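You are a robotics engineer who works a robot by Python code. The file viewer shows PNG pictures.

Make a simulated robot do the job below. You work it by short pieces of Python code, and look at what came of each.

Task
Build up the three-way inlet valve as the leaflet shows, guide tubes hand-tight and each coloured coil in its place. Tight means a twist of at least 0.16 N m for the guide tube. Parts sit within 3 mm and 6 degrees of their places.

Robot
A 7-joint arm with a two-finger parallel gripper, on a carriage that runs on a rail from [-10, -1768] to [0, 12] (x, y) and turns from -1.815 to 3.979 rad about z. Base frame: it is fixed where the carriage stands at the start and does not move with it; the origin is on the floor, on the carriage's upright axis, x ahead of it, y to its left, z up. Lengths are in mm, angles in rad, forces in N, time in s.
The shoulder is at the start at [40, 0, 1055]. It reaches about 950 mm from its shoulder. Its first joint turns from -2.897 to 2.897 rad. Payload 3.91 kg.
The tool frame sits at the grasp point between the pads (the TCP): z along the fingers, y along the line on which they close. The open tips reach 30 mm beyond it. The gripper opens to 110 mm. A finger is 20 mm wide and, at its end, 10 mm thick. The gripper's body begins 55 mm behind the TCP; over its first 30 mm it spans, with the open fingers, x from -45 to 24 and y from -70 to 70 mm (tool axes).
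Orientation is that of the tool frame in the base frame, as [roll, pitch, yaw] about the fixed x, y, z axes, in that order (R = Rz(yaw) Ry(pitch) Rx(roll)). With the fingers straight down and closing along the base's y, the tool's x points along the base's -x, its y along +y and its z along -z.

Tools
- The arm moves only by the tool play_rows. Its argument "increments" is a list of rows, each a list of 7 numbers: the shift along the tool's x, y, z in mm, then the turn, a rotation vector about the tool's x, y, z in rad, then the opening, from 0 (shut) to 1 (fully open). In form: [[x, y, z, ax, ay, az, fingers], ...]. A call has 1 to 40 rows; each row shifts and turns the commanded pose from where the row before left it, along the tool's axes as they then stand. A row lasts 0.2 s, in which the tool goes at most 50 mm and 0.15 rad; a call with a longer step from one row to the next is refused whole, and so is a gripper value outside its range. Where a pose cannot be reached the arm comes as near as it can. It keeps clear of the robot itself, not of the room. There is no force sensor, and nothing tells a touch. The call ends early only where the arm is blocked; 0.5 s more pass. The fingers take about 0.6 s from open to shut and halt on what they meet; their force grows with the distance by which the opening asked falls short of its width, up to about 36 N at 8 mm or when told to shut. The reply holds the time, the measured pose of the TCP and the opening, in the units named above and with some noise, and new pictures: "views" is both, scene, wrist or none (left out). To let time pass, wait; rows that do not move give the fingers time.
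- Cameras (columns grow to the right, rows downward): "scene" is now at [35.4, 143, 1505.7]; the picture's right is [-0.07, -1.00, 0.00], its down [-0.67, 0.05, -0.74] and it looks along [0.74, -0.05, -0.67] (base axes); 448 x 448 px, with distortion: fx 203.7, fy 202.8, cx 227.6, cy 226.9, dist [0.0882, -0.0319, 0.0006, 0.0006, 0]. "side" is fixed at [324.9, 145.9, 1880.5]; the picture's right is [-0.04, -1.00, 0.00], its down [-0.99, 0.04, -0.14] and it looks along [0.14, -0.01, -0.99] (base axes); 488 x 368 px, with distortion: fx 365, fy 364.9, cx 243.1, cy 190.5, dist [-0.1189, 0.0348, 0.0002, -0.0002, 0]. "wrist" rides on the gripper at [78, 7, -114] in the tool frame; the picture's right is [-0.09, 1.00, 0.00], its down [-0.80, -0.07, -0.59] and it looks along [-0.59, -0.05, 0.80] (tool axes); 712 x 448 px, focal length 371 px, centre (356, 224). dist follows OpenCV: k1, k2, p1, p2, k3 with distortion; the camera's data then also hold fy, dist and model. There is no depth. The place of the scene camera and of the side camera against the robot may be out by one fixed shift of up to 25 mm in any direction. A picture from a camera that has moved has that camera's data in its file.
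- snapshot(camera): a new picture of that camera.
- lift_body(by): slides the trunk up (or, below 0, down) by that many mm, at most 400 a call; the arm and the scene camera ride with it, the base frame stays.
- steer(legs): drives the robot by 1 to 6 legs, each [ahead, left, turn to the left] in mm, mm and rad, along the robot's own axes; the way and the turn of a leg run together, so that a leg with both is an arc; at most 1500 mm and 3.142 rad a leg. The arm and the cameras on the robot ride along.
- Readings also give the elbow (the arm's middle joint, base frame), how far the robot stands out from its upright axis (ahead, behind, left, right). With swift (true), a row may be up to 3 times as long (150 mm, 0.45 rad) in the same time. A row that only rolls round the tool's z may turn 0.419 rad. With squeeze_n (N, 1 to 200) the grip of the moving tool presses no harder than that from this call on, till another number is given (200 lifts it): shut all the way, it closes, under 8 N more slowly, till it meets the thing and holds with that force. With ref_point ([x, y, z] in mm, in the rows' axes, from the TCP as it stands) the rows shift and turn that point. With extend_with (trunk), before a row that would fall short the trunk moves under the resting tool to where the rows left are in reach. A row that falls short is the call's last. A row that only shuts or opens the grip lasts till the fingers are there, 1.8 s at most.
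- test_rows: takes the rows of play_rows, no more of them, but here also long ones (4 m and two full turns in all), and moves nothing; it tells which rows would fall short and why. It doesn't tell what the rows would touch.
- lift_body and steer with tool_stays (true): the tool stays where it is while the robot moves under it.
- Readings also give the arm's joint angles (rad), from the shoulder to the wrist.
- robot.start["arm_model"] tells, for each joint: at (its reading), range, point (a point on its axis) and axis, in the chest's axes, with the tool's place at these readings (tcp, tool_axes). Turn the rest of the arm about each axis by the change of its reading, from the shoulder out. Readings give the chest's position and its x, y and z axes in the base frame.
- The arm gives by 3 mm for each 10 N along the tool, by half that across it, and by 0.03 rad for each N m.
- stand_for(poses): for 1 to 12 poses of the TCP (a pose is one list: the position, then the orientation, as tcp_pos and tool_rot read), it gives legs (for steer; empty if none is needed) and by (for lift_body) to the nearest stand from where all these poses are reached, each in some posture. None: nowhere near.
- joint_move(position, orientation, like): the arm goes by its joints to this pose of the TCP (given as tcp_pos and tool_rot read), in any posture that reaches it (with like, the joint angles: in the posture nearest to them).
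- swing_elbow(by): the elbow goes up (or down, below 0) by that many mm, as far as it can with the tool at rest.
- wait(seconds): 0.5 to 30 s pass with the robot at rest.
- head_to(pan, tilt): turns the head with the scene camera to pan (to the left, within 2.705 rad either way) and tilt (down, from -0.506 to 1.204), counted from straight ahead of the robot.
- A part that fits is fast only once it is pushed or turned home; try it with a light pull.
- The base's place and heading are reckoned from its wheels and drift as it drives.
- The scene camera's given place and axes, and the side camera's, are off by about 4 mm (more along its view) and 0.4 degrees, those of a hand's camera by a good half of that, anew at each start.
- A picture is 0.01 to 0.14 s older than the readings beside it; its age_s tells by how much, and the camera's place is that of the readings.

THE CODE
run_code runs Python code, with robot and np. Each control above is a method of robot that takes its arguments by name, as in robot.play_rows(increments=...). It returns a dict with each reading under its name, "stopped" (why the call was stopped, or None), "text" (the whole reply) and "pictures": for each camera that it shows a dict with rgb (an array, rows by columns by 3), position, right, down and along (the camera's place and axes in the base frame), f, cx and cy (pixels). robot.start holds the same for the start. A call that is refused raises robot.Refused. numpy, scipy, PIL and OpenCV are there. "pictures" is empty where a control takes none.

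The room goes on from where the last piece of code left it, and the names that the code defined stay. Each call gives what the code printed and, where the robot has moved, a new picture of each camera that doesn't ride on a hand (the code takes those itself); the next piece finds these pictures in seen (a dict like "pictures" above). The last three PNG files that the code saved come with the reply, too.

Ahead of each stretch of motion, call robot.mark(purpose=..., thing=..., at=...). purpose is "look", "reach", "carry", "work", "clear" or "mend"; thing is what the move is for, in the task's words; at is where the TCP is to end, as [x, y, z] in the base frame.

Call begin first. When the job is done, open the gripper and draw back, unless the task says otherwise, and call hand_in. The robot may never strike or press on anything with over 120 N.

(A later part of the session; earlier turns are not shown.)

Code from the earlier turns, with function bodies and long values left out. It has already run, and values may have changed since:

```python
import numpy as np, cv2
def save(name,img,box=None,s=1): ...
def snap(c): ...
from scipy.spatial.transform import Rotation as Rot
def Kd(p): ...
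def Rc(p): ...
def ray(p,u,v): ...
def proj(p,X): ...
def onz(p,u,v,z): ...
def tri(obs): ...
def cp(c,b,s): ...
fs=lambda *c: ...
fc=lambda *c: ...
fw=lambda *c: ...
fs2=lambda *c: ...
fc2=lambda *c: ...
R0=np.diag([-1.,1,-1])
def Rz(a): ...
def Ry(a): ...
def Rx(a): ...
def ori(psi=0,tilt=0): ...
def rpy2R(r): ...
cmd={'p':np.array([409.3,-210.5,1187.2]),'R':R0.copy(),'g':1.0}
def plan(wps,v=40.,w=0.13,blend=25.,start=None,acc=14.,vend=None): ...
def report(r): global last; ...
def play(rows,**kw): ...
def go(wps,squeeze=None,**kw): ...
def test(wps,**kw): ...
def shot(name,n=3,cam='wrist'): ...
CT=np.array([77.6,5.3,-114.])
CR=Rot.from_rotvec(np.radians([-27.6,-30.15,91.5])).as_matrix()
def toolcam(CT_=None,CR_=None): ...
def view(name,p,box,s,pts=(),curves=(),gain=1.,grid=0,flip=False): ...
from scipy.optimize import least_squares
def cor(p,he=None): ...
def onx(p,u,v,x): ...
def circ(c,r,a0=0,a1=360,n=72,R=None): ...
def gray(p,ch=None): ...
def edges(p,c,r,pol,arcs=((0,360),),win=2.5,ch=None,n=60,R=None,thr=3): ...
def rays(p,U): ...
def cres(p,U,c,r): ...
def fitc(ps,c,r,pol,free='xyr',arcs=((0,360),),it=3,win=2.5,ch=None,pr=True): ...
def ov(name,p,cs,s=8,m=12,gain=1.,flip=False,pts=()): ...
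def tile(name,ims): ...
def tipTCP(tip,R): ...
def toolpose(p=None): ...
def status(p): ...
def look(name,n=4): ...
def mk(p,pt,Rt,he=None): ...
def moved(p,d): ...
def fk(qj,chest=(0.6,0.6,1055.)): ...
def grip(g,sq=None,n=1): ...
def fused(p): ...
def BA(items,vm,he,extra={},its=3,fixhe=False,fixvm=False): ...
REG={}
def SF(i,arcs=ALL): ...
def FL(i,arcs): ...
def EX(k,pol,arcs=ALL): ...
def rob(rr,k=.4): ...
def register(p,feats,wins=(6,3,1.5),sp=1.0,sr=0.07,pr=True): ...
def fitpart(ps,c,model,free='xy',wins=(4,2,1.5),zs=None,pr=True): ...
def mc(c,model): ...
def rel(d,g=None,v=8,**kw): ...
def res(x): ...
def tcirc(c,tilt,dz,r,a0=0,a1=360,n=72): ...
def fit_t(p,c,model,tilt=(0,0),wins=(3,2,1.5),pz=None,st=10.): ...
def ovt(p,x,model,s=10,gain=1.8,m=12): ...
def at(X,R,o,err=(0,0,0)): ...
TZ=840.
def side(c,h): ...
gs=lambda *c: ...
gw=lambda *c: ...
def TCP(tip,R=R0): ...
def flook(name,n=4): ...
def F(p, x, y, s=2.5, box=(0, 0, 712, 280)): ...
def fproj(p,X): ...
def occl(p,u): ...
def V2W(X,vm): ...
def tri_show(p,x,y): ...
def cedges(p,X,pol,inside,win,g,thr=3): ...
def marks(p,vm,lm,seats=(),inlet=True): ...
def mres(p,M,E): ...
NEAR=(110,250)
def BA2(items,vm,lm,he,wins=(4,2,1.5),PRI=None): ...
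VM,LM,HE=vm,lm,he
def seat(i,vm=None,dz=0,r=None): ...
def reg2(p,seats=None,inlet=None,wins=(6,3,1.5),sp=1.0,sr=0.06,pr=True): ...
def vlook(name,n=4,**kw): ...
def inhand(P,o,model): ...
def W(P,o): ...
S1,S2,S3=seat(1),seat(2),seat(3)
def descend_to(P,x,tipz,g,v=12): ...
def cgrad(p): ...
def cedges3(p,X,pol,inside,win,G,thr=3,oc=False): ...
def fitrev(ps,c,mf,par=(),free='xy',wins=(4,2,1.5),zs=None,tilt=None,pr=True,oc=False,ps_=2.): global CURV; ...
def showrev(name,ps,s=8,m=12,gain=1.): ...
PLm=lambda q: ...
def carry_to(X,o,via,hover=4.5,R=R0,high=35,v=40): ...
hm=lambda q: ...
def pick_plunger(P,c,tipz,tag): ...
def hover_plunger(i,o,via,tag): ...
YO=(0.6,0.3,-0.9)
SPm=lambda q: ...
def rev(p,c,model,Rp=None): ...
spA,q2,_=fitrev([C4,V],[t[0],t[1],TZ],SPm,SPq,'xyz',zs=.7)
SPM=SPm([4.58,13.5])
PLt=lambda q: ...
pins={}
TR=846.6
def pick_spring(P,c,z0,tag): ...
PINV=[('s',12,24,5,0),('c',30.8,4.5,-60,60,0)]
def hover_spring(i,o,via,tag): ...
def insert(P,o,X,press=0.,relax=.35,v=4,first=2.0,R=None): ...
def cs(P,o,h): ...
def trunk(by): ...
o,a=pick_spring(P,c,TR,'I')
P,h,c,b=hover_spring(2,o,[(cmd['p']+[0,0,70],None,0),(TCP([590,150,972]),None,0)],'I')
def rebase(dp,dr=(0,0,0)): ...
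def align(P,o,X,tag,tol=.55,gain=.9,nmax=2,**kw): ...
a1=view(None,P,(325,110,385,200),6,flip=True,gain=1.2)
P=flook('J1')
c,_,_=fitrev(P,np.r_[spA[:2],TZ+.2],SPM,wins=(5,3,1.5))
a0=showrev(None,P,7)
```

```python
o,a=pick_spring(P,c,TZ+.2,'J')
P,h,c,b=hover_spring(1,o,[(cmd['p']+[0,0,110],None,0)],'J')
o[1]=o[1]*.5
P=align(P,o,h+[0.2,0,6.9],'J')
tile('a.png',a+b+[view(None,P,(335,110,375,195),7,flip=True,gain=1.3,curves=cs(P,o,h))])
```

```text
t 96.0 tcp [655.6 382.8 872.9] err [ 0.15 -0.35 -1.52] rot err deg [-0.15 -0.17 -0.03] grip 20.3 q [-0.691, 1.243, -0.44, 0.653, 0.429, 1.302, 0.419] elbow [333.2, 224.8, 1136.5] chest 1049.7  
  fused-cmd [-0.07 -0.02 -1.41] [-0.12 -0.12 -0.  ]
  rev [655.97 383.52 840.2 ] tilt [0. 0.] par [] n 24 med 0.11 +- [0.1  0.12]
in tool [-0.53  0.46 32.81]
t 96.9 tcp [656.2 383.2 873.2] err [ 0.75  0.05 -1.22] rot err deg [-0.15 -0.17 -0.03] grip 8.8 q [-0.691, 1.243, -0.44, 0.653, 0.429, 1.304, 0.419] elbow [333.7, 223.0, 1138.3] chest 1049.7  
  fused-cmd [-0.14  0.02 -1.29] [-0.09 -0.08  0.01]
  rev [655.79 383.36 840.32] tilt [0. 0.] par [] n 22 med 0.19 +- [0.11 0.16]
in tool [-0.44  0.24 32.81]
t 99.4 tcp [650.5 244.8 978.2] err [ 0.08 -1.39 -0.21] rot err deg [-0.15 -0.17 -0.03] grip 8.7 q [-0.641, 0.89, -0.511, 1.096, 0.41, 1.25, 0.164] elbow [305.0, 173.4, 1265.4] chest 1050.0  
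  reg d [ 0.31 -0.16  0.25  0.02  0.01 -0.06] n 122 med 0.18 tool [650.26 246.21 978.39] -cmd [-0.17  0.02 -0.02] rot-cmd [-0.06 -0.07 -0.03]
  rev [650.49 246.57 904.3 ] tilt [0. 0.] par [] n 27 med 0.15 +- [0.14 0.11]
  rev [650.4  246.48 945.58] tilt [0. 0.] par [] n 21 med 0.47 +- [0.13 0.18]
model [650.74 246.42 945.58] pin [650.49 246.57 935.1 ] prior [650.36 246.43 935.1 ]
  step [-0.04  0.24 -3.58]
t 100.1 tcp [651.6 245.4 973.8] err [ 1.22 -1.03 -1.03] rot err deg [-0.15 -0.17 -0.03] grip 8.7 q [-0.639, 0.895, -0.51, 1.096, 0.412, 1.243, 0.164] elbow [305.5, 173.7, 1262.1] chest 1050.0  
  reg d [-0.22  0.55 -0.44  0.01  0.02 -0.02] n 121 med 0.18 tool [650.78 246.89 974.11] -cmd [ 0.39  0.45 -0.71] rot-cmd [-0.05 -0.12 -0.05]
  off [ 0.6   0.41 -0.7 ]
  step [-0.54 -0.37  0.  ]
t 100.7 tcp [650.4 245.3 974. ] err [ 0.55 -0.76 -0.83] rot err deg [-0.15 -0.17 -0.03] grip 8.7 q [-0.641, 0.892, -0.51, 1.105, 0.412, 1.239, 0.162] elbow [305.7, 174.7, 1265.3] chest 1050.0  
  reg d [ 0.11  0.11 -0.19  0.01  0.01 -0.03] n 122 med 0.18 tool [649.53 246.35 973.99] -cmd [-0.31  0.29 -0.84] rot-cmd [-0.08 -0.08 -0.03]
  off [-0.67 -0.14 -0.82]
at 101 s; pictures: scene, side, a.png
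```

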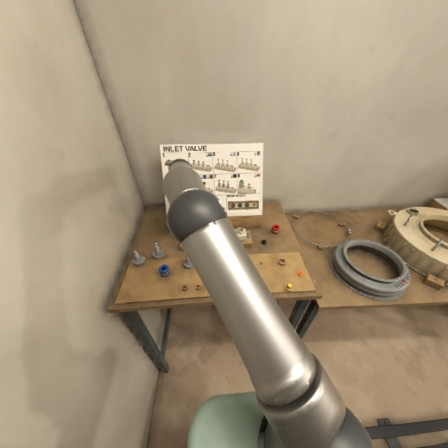

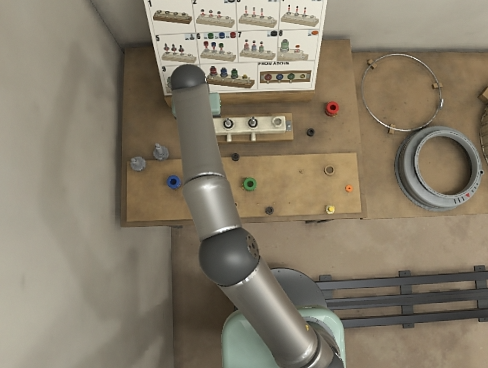

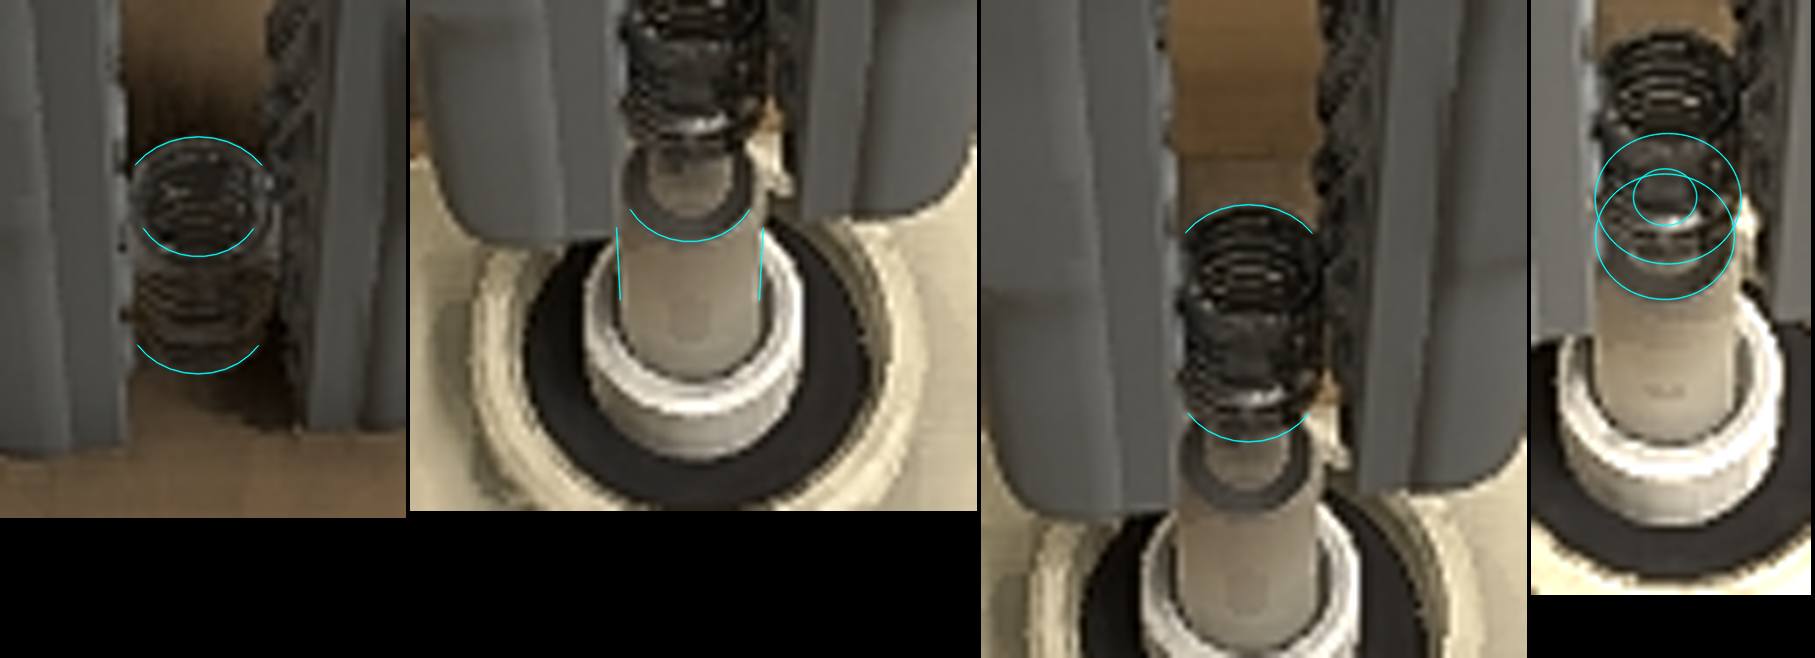

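```python
go([(cmd['p']+[0.45,0.05,-0.8],None,0),(cmd['p']+[0.5,0.05,-6.2],None,0)],v=2,blend=0)
P=vlook('J5'); print('spring bottom',W(P,o))
tile('a.png',[view(None,P,(335,110,375,195),9,flip=True,gain=1.3),view(None,P,(335,110,375,195),9,flip=True,gain=1.3,curves=cs(P,o,h))])
E1=REG['E1']
view('b.png',E1,(0,0,300,270),4,grid=20)
view('c.png',REG['A1'],(130,50,260,175),8,grid=10);
```

```text
t 101.7 tcp [650.9 245.6 968.5] err [ 0.55 -0.51 -0.13] rot err deg [-0.09 -0.17 -0.03] grip 8.7 q [-0.637, 0.899, -0.506, 1.107, 0.414, 1.229, 0.161] elbow [306.1, 172.9, 1261.8] chest 1050.1  
  reg d [-0.08  0.2   0.21  0.    0.01  0.  ] n 121 med 0.21 tool [650.55 245.98 968.55] -cmd [ 0.21 -0.13 -0.08] rot-cmd [-0.01 -0.09 -0.04]
spring bottom [651.05 246.1  935.74]
at 102 s; pictures: scene, side, a.png, b.png, c.png
```

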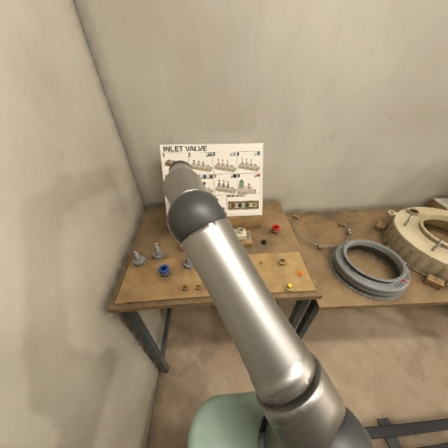

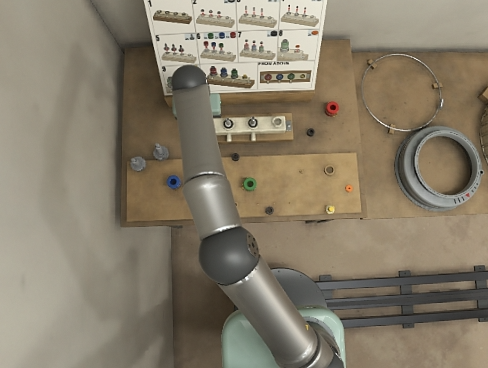

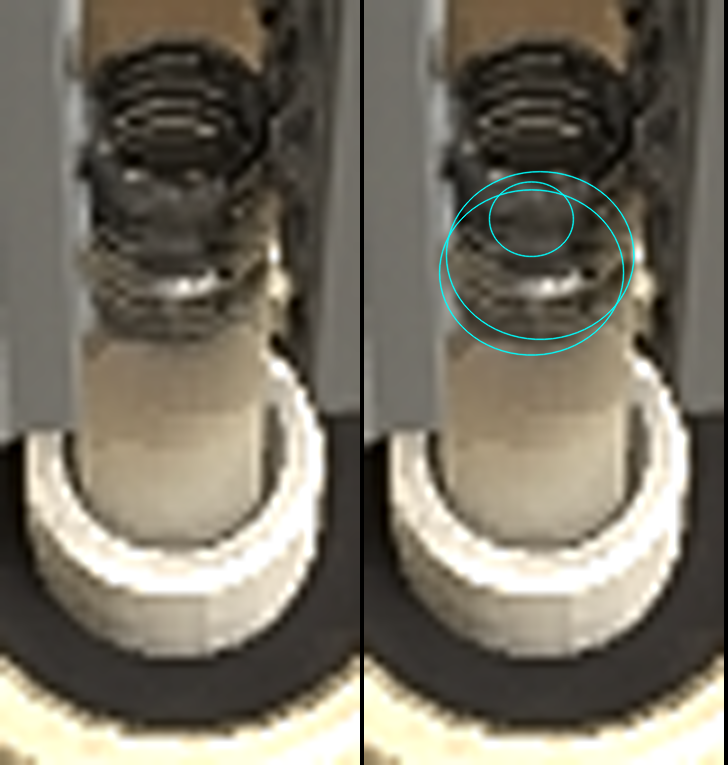

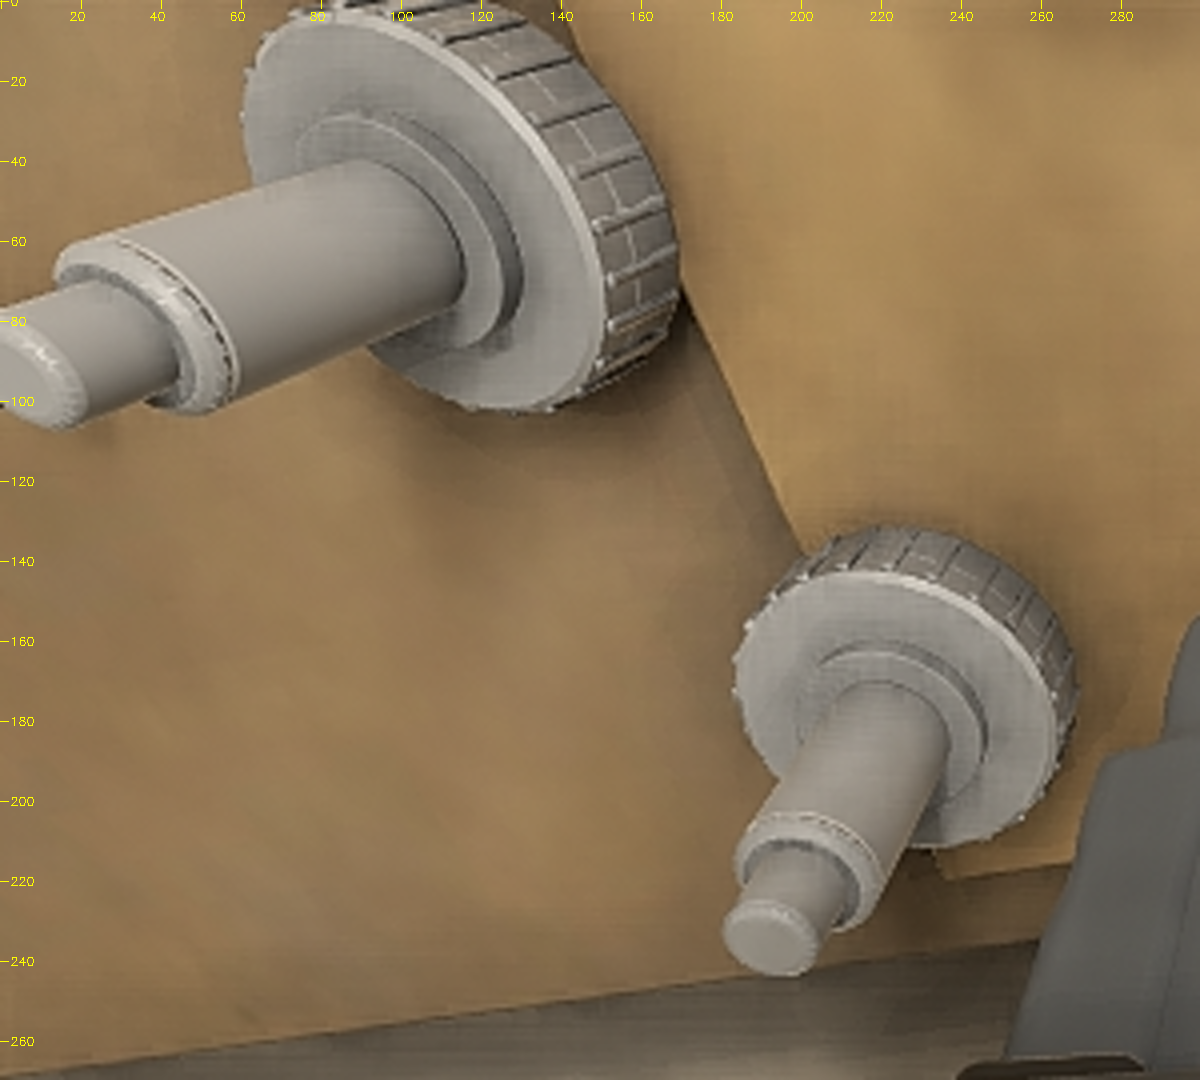

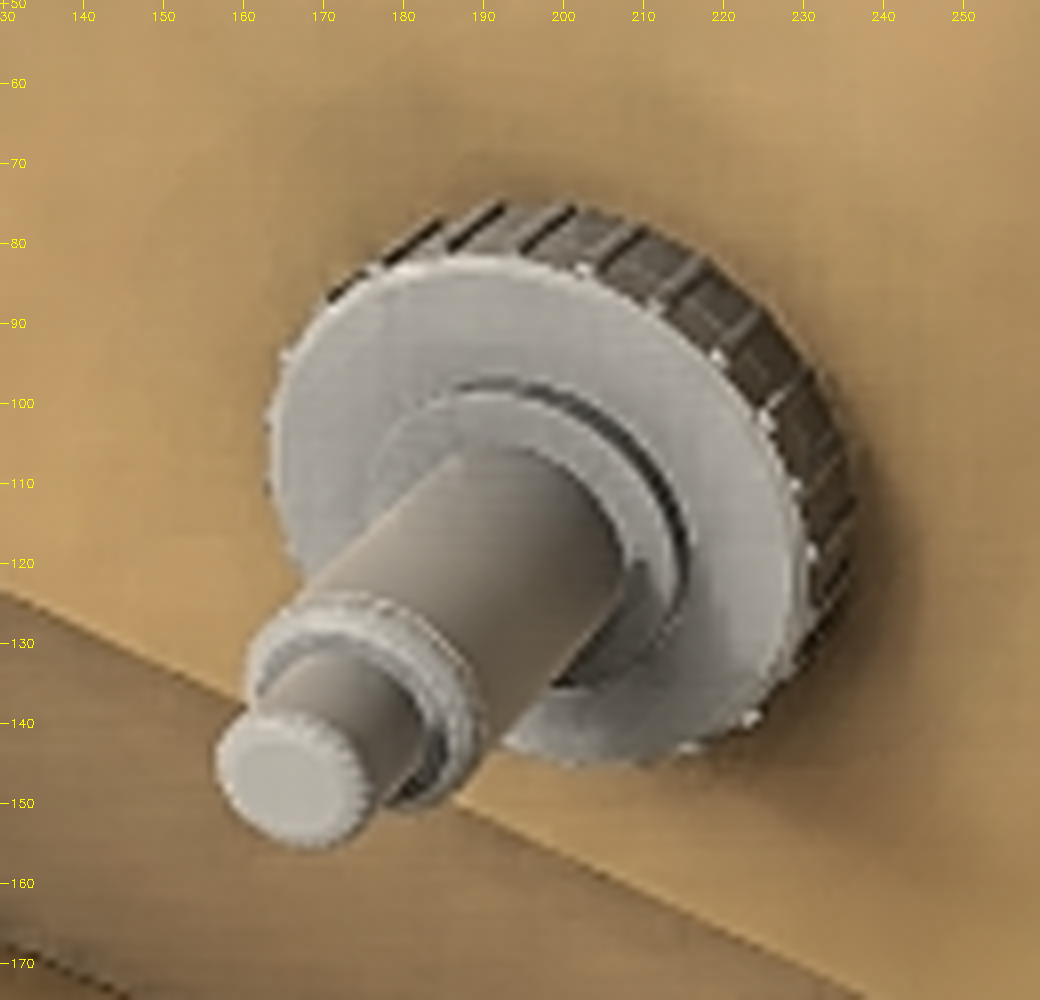

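```python
robot.mark(purpose='clear',thing='spring',at=list(cmd['p']+[0,0,30]))
grip(0.2)
P=vlook('J6'); a1=view(None,P,(325,110,385,200),6,flip=True,gain=1.2)
A1=REG['A1'];C1=REG['C1'];J1=REG['J1']
print('tuA top',tri([(E1,192.3,234.3),gs(107,420)]))
for z in (900,905,910,915): print(z,onz(E1,192.3,234.3,z),onz(E1,224.3,177.3,z-50),'|',onz(A1,166.2,147.5,z),onz(A1,197,113.5,z-50))
print('tuB top',tri([(E1,8,94),F(J1,1003,553)]))
tc=toolcam(CT+HE[:3],CR@Rot.from_rotvec(np.radians(HE[3:])).as_matrix())
for uv in [(512,137),(533,166),(553,168),(600,219),(623,246),(612,247),(634,248),(675,330)]:
    o_,r_=ray(tc,*uv); print(uv,o_+r_*(10-o_[0])/r_[0])
tile('a.png',[a1])
```

```text
t 102.3 tcp [650.5 246.  966.5] err [ 0.15 -0.11 -2.13] rot err deg [-0.09 -0.17 -0.03] grip 21.8 q [-0.639, 0.901, -0.506, 1.108, 0.414, 1.227, 0.161] elbow [306.8, 174.6, 1262.1] chest 1050.0  
  reg d [ 0.04 -0.21  0.05  0.01  0.01 -0.01] n 123 med 0.22 tool [650.39 246.08 967.02] -cmd [ 0.04 -0.03 -1.61] rot-cmd [-0.06 -0.06 -0.04]
tuA top (array([560.29, 443.35, 909.49]), [0.6, 0.6])
900 [567.23 449.26 900.  ] [566.22 447.79 850.  ] | [540.29 250.49 900.  ] [538.93 250.21 850.  ]
905 [563.77 445.87 905.  ] [563.74 445.36 855.  ] | [536.87 251.72 905.  ] [536.25 251.18 855.  ]
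910 [560.32 442.48 910.  ] [561.25 442.93 860.  ] | [533.46 252.94 910.  ] [533.56 252.16 860.  ]
915 [556.87 439.08 915.  ] [558.76 440.5  865.  ] | [530.05 254.16 915.  ] [530.88 253.13 865.  ]
tuB top (array([602.44, 377.47, 902.37]), [0.3, 0.3])
(512, 137) [10.   64.57 27.53]
(533, 166) [10.   63.58  2.9 ]
(553, 168) [10.   69.41  0.49]
(600, 219) [ 10.    69.69 -29.46]
(623, 246) [ 10.    69.36 -41.11]
(612, 247) [ 10.    66.59 -41.22]
(634, 248) [ 10.    71.47 -42.11]
(675, 330) [ 10.    65.06 -66.62]
at 102 s; pictures: scene, side, a.png
```

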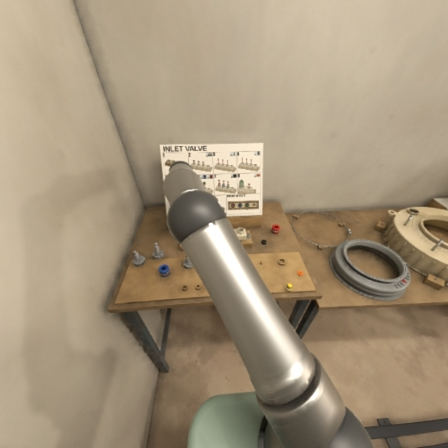

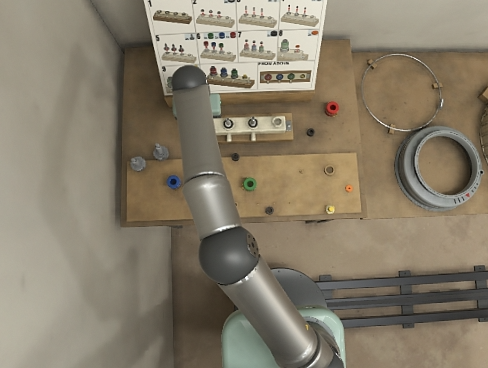

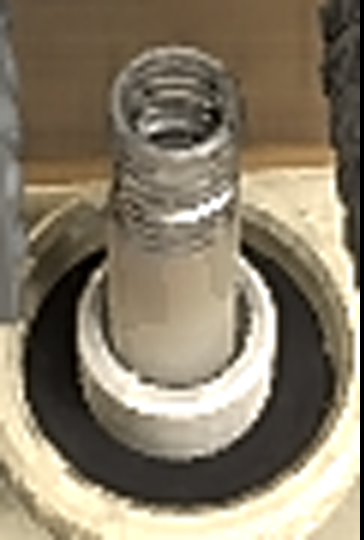

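```python
TUm=lambda q:[('c',0.3,q[0],-75,75,YO),('c',q[1],q[0]-.3,95,135,(0,0,-1.)),('c',q[1],q[0]-.3,225,265,(0,0,-1.)),('c',q[1],q[0]-.5,-60,60,-1),('s',36,q[3]-3,q[2],0),('c',q[5],q[4],110,250,0)]
tuC,TUq,_=fitrev([A1],[533.6,252.3,TR],TUm,[21,14,8.3,50,5.5,62.5],wins=(5,3,1.5)); a=showrev(None,A1,6)
tuA,q2,_=fitrev([E1,C1],[561,443,TR],TUm,TUq,'xyz',wins=(5,3,1.5),zs=.4); b=showrev(None,[E1,C1],4)
tuB,_,_=fitrev([E1],[602,377.5,TZ+.2],TUm(q2),wins=(7,4,2)); c=showrev(None,E1,4)
tile('a.png',a+b); tile('b.png',c)
```

```text
rev [534.42 252.46 846.6 ] tilt [0. 0.] par [21.32 12.96  8.01 50.    4.73 61.85] n 64 med 0.20 +- [0.3  0.13 0.17 0.62 0.11 2.   0.53 0.95]
  rev [560.79 442.73 847.69] tilt [0. 0.] par [21.07 13.76  7.91 50.    4.81 62.15] n 115 med 0.35 +- [0.19 0.14 0.27 0.1  0.23 0.08 2.   0.51 0.66]
  rev [599.88 377.43 840.2 ] tilt [0. 0.] par [] n 22 med 0.49 +- [0.39 0.08]
at 102 s; pictures: a.png, b.png
```

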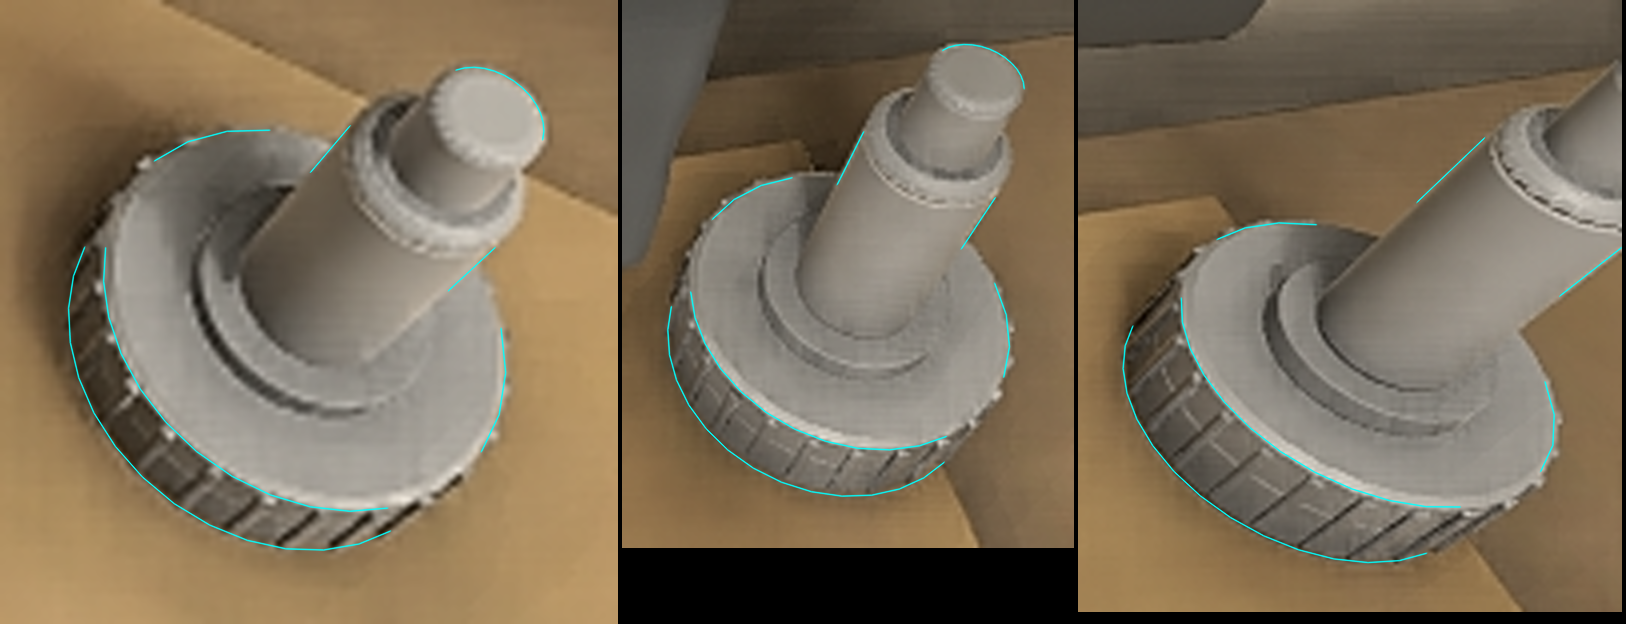

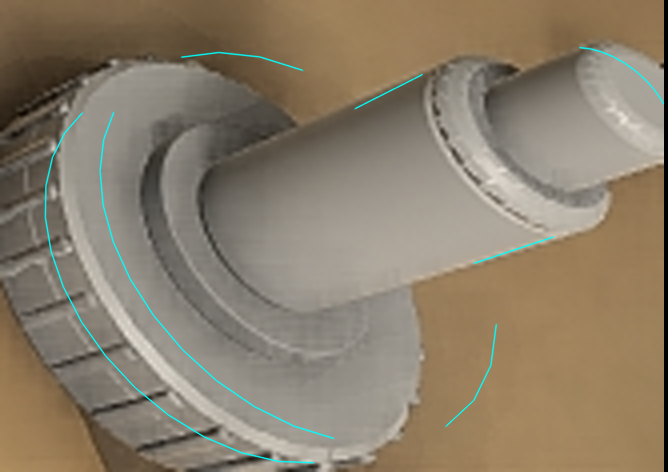

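```python
def fitrev2(ps,c,mf,tl0,free='xyz',wins=(4,2,1.5),zs=None,tilt=5.,pr=True,oc=False,par=(),ps_=2.):
    if isinstance(ps,dict): ps=[ps]
    x=np.r_[np.array(c,float)[:3],tl0,par]; x0=x.copy()
    idx=['xyz'.index(k) for k in free]+[3,4]+list(range(5,len(x))); G=[cgrad(p) for p in ps]
    def M(p,y,j):
        m=mf[j] if isinstance(mf,tuple) else mf
        return rev(p,y[:3],m(y[5:]) if callable(m) else m,Ry(y[3])@Rx(y[4]))
    for w in wins:
        E=[[cedges3(p,*m,w,g,oc=oc) for m in M(p,x,j)] for j,(p,g) in enumerate(zip(ps,G))]
        def f(v,raw=False):
            y=x.copy();y[idx]=v; rr=np.concatenate([mres(p,M(p,y,j),e) for j,(p,e) in enumerate(zip(ps,E))])
            return rr if raw else np.r_[rob(rr),[(y[2]-x0[2])/zs] if zs else [],(y[3:5]-x0[3:5])/tilt,(y[5:]-x0[5:])/ps_]
        s=least_squares(f,x[idx]);x[idx]=s.x
    rr=f(s.x,True)
    if pr: print('  rev',x[:3],'tilt',x[3:5],'par',x[5:],'n',len(rr),'med %.2f'%np.median(abs(rr)),'+-',np.sqrt(np.diag(np.linalg.pinv(s.jac.T@s.jac))))
    global CURV
    CURV=[[fproj(p,m[0]) for m in M(p,x,j)] for j,p in enumerate(ps)]
    return x[:3].copy(),x[5:].copy(),x[3:5].copy()
TUq=np.array([21.1,13.6,7.95,50,4.8,62.3]); TUM=TUm(TUq)
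tuB,_,tlB=fitrev2([E1,J1],[592.3,377.6,843.5],TUM,[9.5,0],wins=(6,3,1.5)); tile('a.png',showrev(None,[E1,J1],4))
_=fitrev2([E1,C1],tuA,TUM,[0,0])
print('tray far edge',onz(E1,199,135,TR),onz(E1,236,219,TR),onz(*F(REG['H1'],100,208),TR))
```

```text
rev [588.8  377.09 842.32] tilt [12.51 -0.21] par [] n 85 med 0.30 +- [0.19 0.14 0.21 0.22 0.2 ]
  rev [560.64 442.67 848.58] tilt [-0.73  0.6 ] par [] n 115 med 0.26 +- [0.2  0.14 0.25 0.2  0.22]
tray far edge [571.42 422.7  846.6 ] [572.01 478.78 846.6 ] [571.2 249.7 846.6]
at 102 s; pictures: a.png
```

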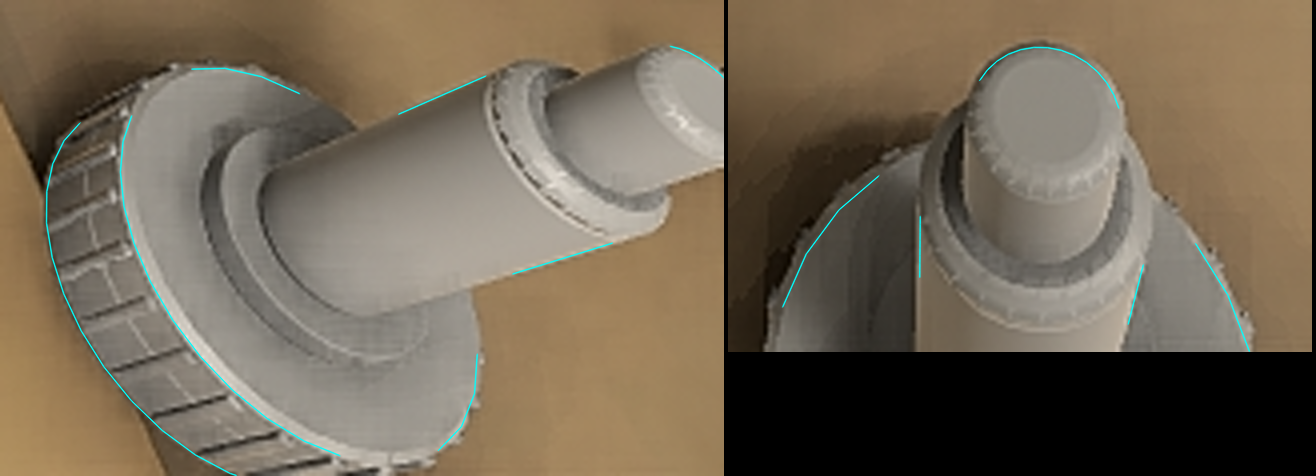

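```python
TR=847.0
robot.mark(purpose='reach',thing='guide tube',at=list(TCP([tuC[0],tuC[1],TR+3])))
go([(cmd['p']+[0,0,36],None,0.2),(TCP([tuC[0]+10,tuC[1],960]),ori(0),0.5),(TCP([tuC[0],tuC[1],925]),ori(0),0.52),(TCP([tuC[0],tuC[1],878]),ori(0),0.52,16)],blend=18)
P=flook('K1')
c,q,_=fitrev(P,np.r_[tuC[:2],TR],TUm,TUq,wins=(5,3,1.5),ps_=.5); showrev('b.png',P,6)
view('a.png',P,(0,0,712,280),2.5,flip=True);
```

```text
t 104.5 tcp [532.3 252.5 906.3] err [-2.12  0.04 -1.7 ] rot err deg [0.09 0.29 0.03] grip 56.4 q [-0.819, 0.714, -0.49, 1.648, 0.414, 0.888, 0.164] elbow [239.3, 188.9, 1313.9] chest 1049.0  
  fused-cmd [-1.51  0.77 -0.4 ] [0.1  0.23 0.01]
  rev [533.86 253.49 847.  ] tilt [0. 0.] par [21.49 13.45  8.04 50.    4.28 62.18] n 59 med 0.25 +- [0.2  0.07 0.14 0.38 0.09 0.5  0.25 0.41]
at 105 s; pictures: scene, side, b.png, a.png
```

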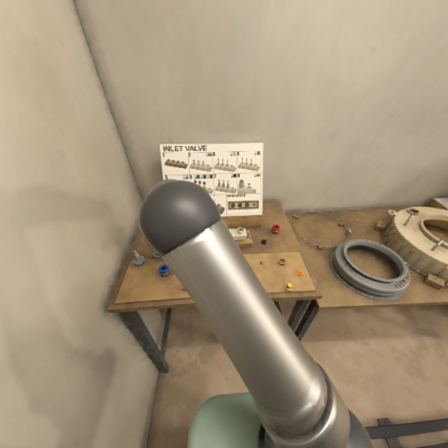

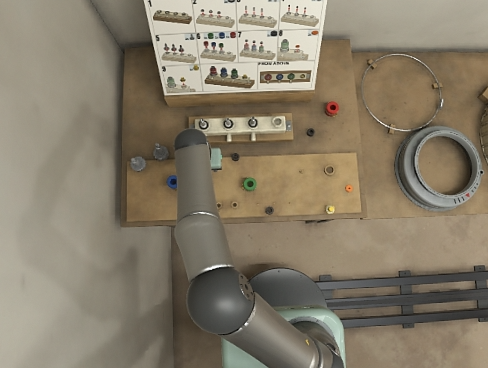

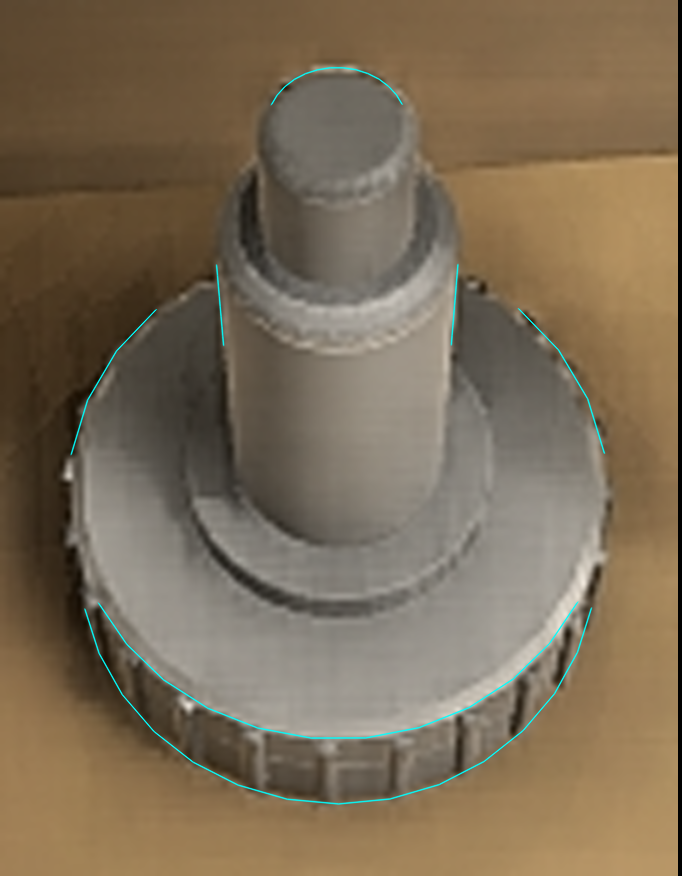

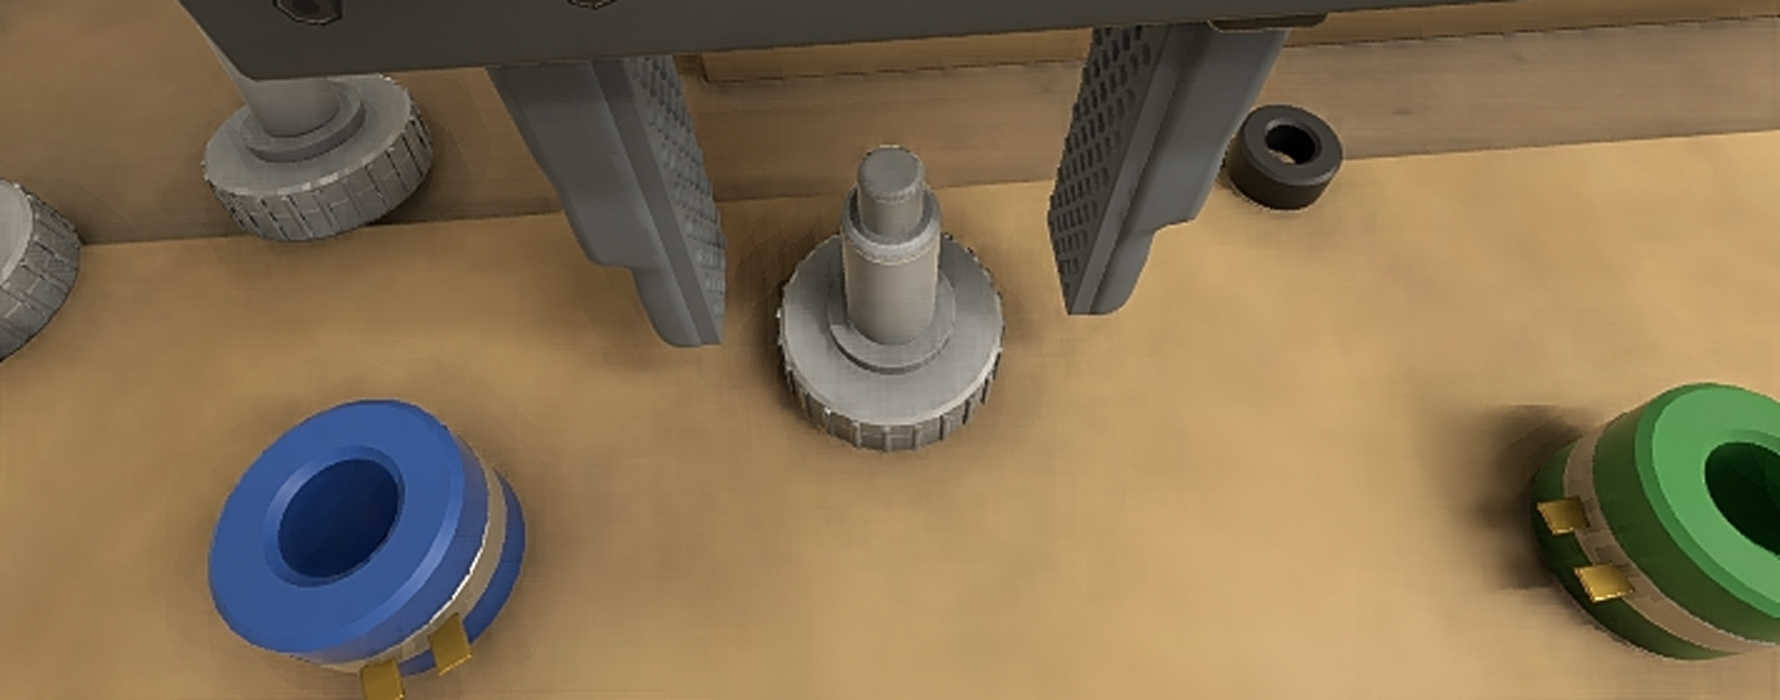

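```python
K1=P
TUm2=lambda q:[('c',0.3,q[0],-60,60,YO),('c',q[1],q[6],-55,55,-1),('c',q[1],q[6],105,140,(0,0,-1.)),('c',q[1],q[6],220,255,(0,0,-1.)),('c',q[1]+.2,q[7],-55,55,1),('s',20,q[3]-3,q[2],0),('c',q[5],q[4],110,250,0)]
c,TUq2,_=fitrev([K1,A1],c,TUm2,[21.4,13.5,7.9,50,4.6,62.2,20.9,12.0],'xyz',zs=.5,ps_=.5,wins=(2,1.5)); a=showrev(None,K1,5)
TUM2=TUm2(TUq2)
c,_,_=fitrev(K1,np.r_[c[:2],TR],TUM2,wins=(2,1.5))
descend_to(K1,c,TR+3,0.48)
P=flook('K2'); c,_,_=fitrev(P,c,TUM2[:-1],free='xyz',zs=.6); oo=P['tool'][1].T@(c-P['tool'][0]); print('in tool',oo)
assert abs(oo[1])<2.5
grip(0,15)
P=flook('K3'); pt,Rt=P['tool']
TUH=[TUM2[0],TUM2[1],TUM2[4],TUM2[5]]
c,_,tl=fitrev(P,pt+Rt@[oo[0],0,oo[2]],TUH,wins=(2.5,1.5)); o=Rt.T@(c-pt); print('in tool',o)
tile('a.png',a+[view(None,P,(280,80,430,270),5,curves=CURV[0],flip=True)])
```

```text
rev [533.12 253.33 848.17] tilt [0. 0.] par [20.93 14.13  7.9  50.    4.13 62.37 20.88 11.69] n 140 med 0.42 +- [0.26 0.08 0.42 0.2  0.39 0.09 0.5  0.24 0.4  0.11 0.15]
  rev [533.48 253.46 847.  ] tilt [0. 0.] par [] n 71 med 0.19 +- [0.07 0.07]
t 105.7 tcp [534.6 252.7 881.3] err [-0.39  0.01  1.1 ] rot err deg [0.09 0.29 0.03] grip 52.2 q [-0.799, 0.757, -0.466, 1.653, 0.433, 0.84, 0.148] elbow [252.9, 193.7, 1297.2] chest 1049.0  
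  fused-cmd [-0.63 -0.    0.8 ] [ 0.08  0.26 -0.  ]
  rev [533.85 252.2  847.48] tilt [0. 0.] par [] n 57 med 0.27 +- [0.2  0.07 0.44]
in tool [ 0.36 -0.54 33.51]
t 106.7 tcp [534.6 252.7 881.2] err [-0.39  0.01  1.  ] rot err deg [0.09 0.29 0.03] grip 41.2 q [-0.801, 0.757, -0.466, 1.653, 0.433, 0.84, 0.15] elbow [252.9, 193.7, 1297.2] chest 1049.0  
  fused-cmd [-0.88  0.49  0.78] [ 0.08  0.26 -0.  ]
  rev [533.69 253.36 847.46] tilt [0. 0.] par [] n 46 med 0.22 +- [0.08 0.07]
in tool [ 0.27  0.13 33.51]
at 107 s; pictures: scene, side, a.png
```

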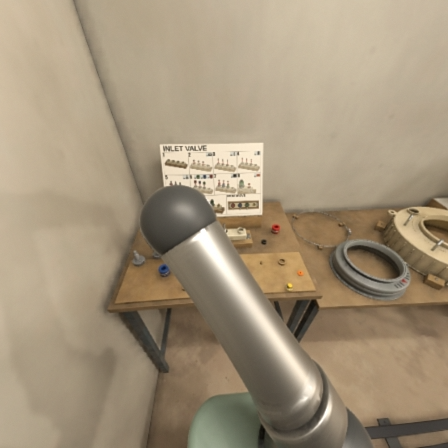

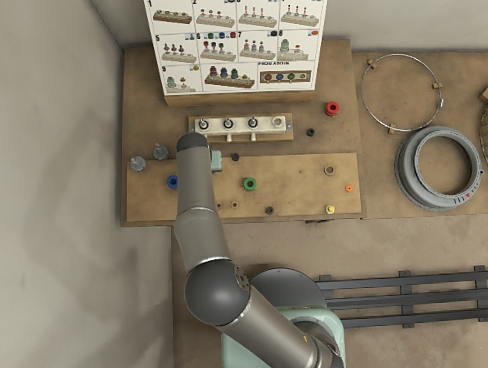

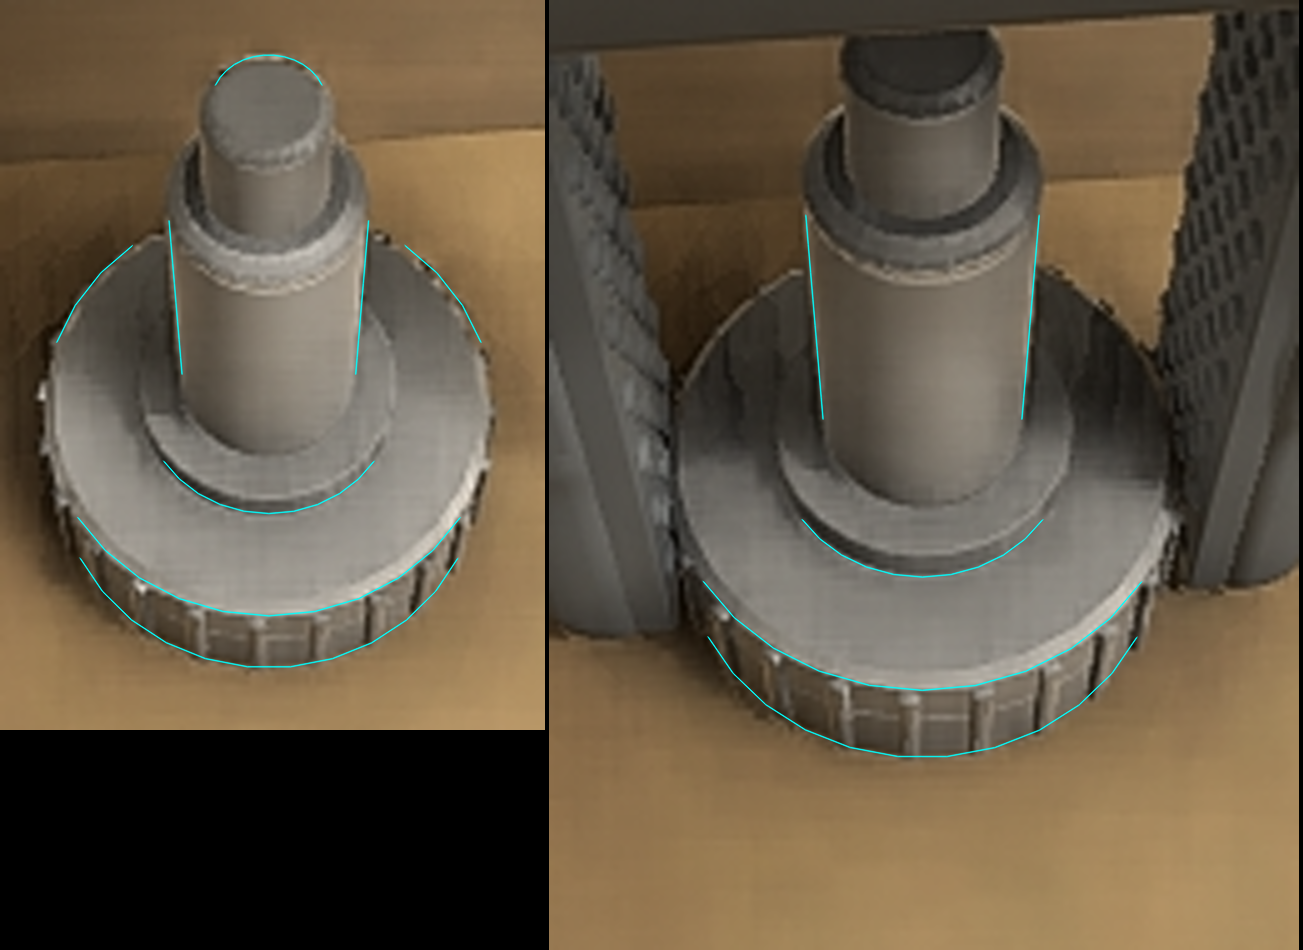

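```python
tops={}
for i,ks in {3:['H9','I4','I6'],2:['I6','J4','J6'],1:['J6']}.items():
    c,_,_=fitrev([REG[k] for k in ks],pins[i],[('c',13.2,4.58,100,260,(0,0,-1.)),('c',13.5,3.7,-60,60,1)],free='xyz',zs=.3,wins=(2.5,1.5)); tops[i]=c+[0,0,13.5]; print(i,tops[i],tops[i]-seat(i)[:3])
oT=o.copy(); REF=REG['K3']
X=np.r_[(tops[3][:2]+S3[:2])/2,944]
robot.mark(purpose='carry',thing='guide tube',at=list(at([S3[0],S3[1],903],R0,oT)))
go([(cmd['p']+[0,0,85],None,0),(at([615,125,975],R0,oT),R0,0),(at([X[0],X[1],972],R0,oT),R0,0),(at(X,R0,oT),R0,0,9)],blend=20)
SEATS=[(1,NEAR),(2,NEAR),(3,(140,220))]
P=vlook('K4')
c,_,tl=fitrev(P,W(P,oT),TUH,wins=(2.5,1.5),tilt=3); print('model',W(P,oT),'aim',X)
view('a.png',P,(200,20,520,270),4,curves=CURV[0],flip=True);
```

```text
rev [650.17 110.91 934.72] tilt [0. 0.] par [] n 82 med 0.20 +- [0.14 0.1  0.2 ]
3 [650.17 110.91 948.22] [-0.18  0.92 41.83]
  rev [649.34 178.56 934.96] tilt [0. 0.] par [] n 83 med 0.27 +- [0.14 0.11 0.21]
2 [649.34 178.56 948.46] [-1.48  0.67 42.07]
  rev [650.68 246.42 935.07] tilt [0. 0.] par [] n 27 med 0.11 +- [0.2  0.13 0.3 ]
1 [650.68 246.42 948.57] [-0.6   0.63 42.18]
t 109.4 tcp [652.9 109.2 978.1] err [ 2.37 -1.12  0.59] rot err deg [0.03 0.   0.09] grip 41.1 q [-0.487, 0.791, -0.536, 1.292, 0.407, 1.166, -0.077] elbow [309.5, 120.2, 1292.0] chest 1049.0  
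  reg d [ 0.2   0.29  0.19  0.    0.02 -0.03] n 149 med 0.18 tool [652.45 109.68 978.29] -cmd [ 1.93 -0.64  0.78] rot-cmd [0.01 0.01 0.03]
  rev [652.2  109.78 944.78] tilt [-0.27 -0.13] par [] n 43 med 0.20 +- [0.36 0.22 1.02 0.4 ]
model [652.18 109.82 944.78] aim [650.26 110.45 944.  ]
at 109 s; pictures: scene, side, a.png
```

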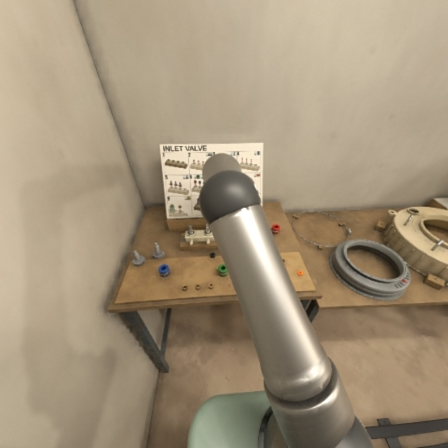

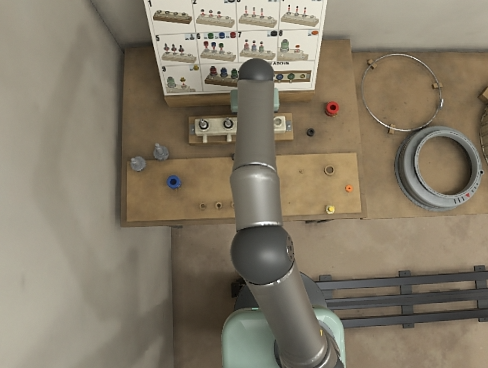

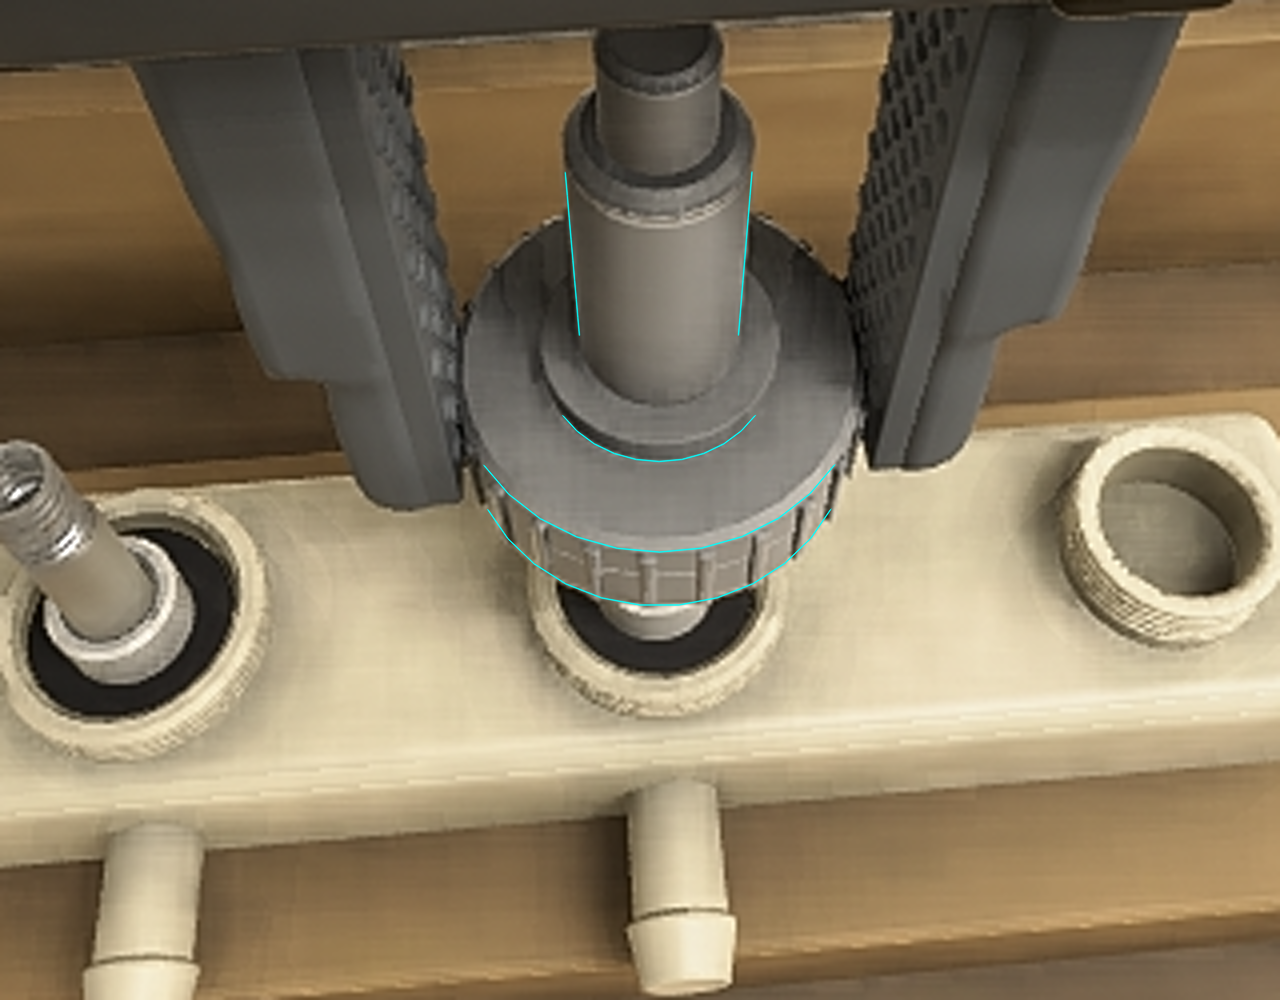

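```python
X=np.array([650.25,110.65,938.5])
P=align(P,oT,X,'K',tol=.7,gain=.75)
```

```text
step [-1.45  0.62 -6.28]
t 110.4 tcp [649.3 110.7 971.6] err [ 0.22 -0.24  0.37] rot err deg [ 0.03 -0.   -0.03] grip 41.1 q [-0.494, 0.789, -0.532, 1.314, 0.408, 1.145, -0.077] elbow [306.8, 122.3, 1292.5] chest 1049.0  
  reg d [-0.1   0.1   0.37 -0.01  0.01 -0.02] n 159 med 0.17 tool [648.93 111.64 971.95] -cmd [-0.15  0.7   0.72] rot-cmd [ 0.04 -0.02  0.01]
  off [-1.58  1.15 -0.06]
  step [ 1.18 -0.86  0.  ]
t 110.9 tcp [650.1 108.4 971.6] err [-0.16 -1.68  0.37] rot err deg [ 0.15 -0.   -0.03] grip 41.1 q [-0.49, 0.792, -0.531, 1.312, 0.408, 1.145, -0.079] elbow [308.4, 120.6, 1294.4] chest 1049.0  
  reg d [-0.02  0.89 -0.16 -0.02  0.01  0.  ] n 161 med 0.18 tool [649.82 110.62 970.63] -cmd [-0.45  0.54 -0.61] rot-cmd [0.03 0.   0.02]
  off [-0.7   0.13 -1.39]
at 111 s; pictures: scene, side
```

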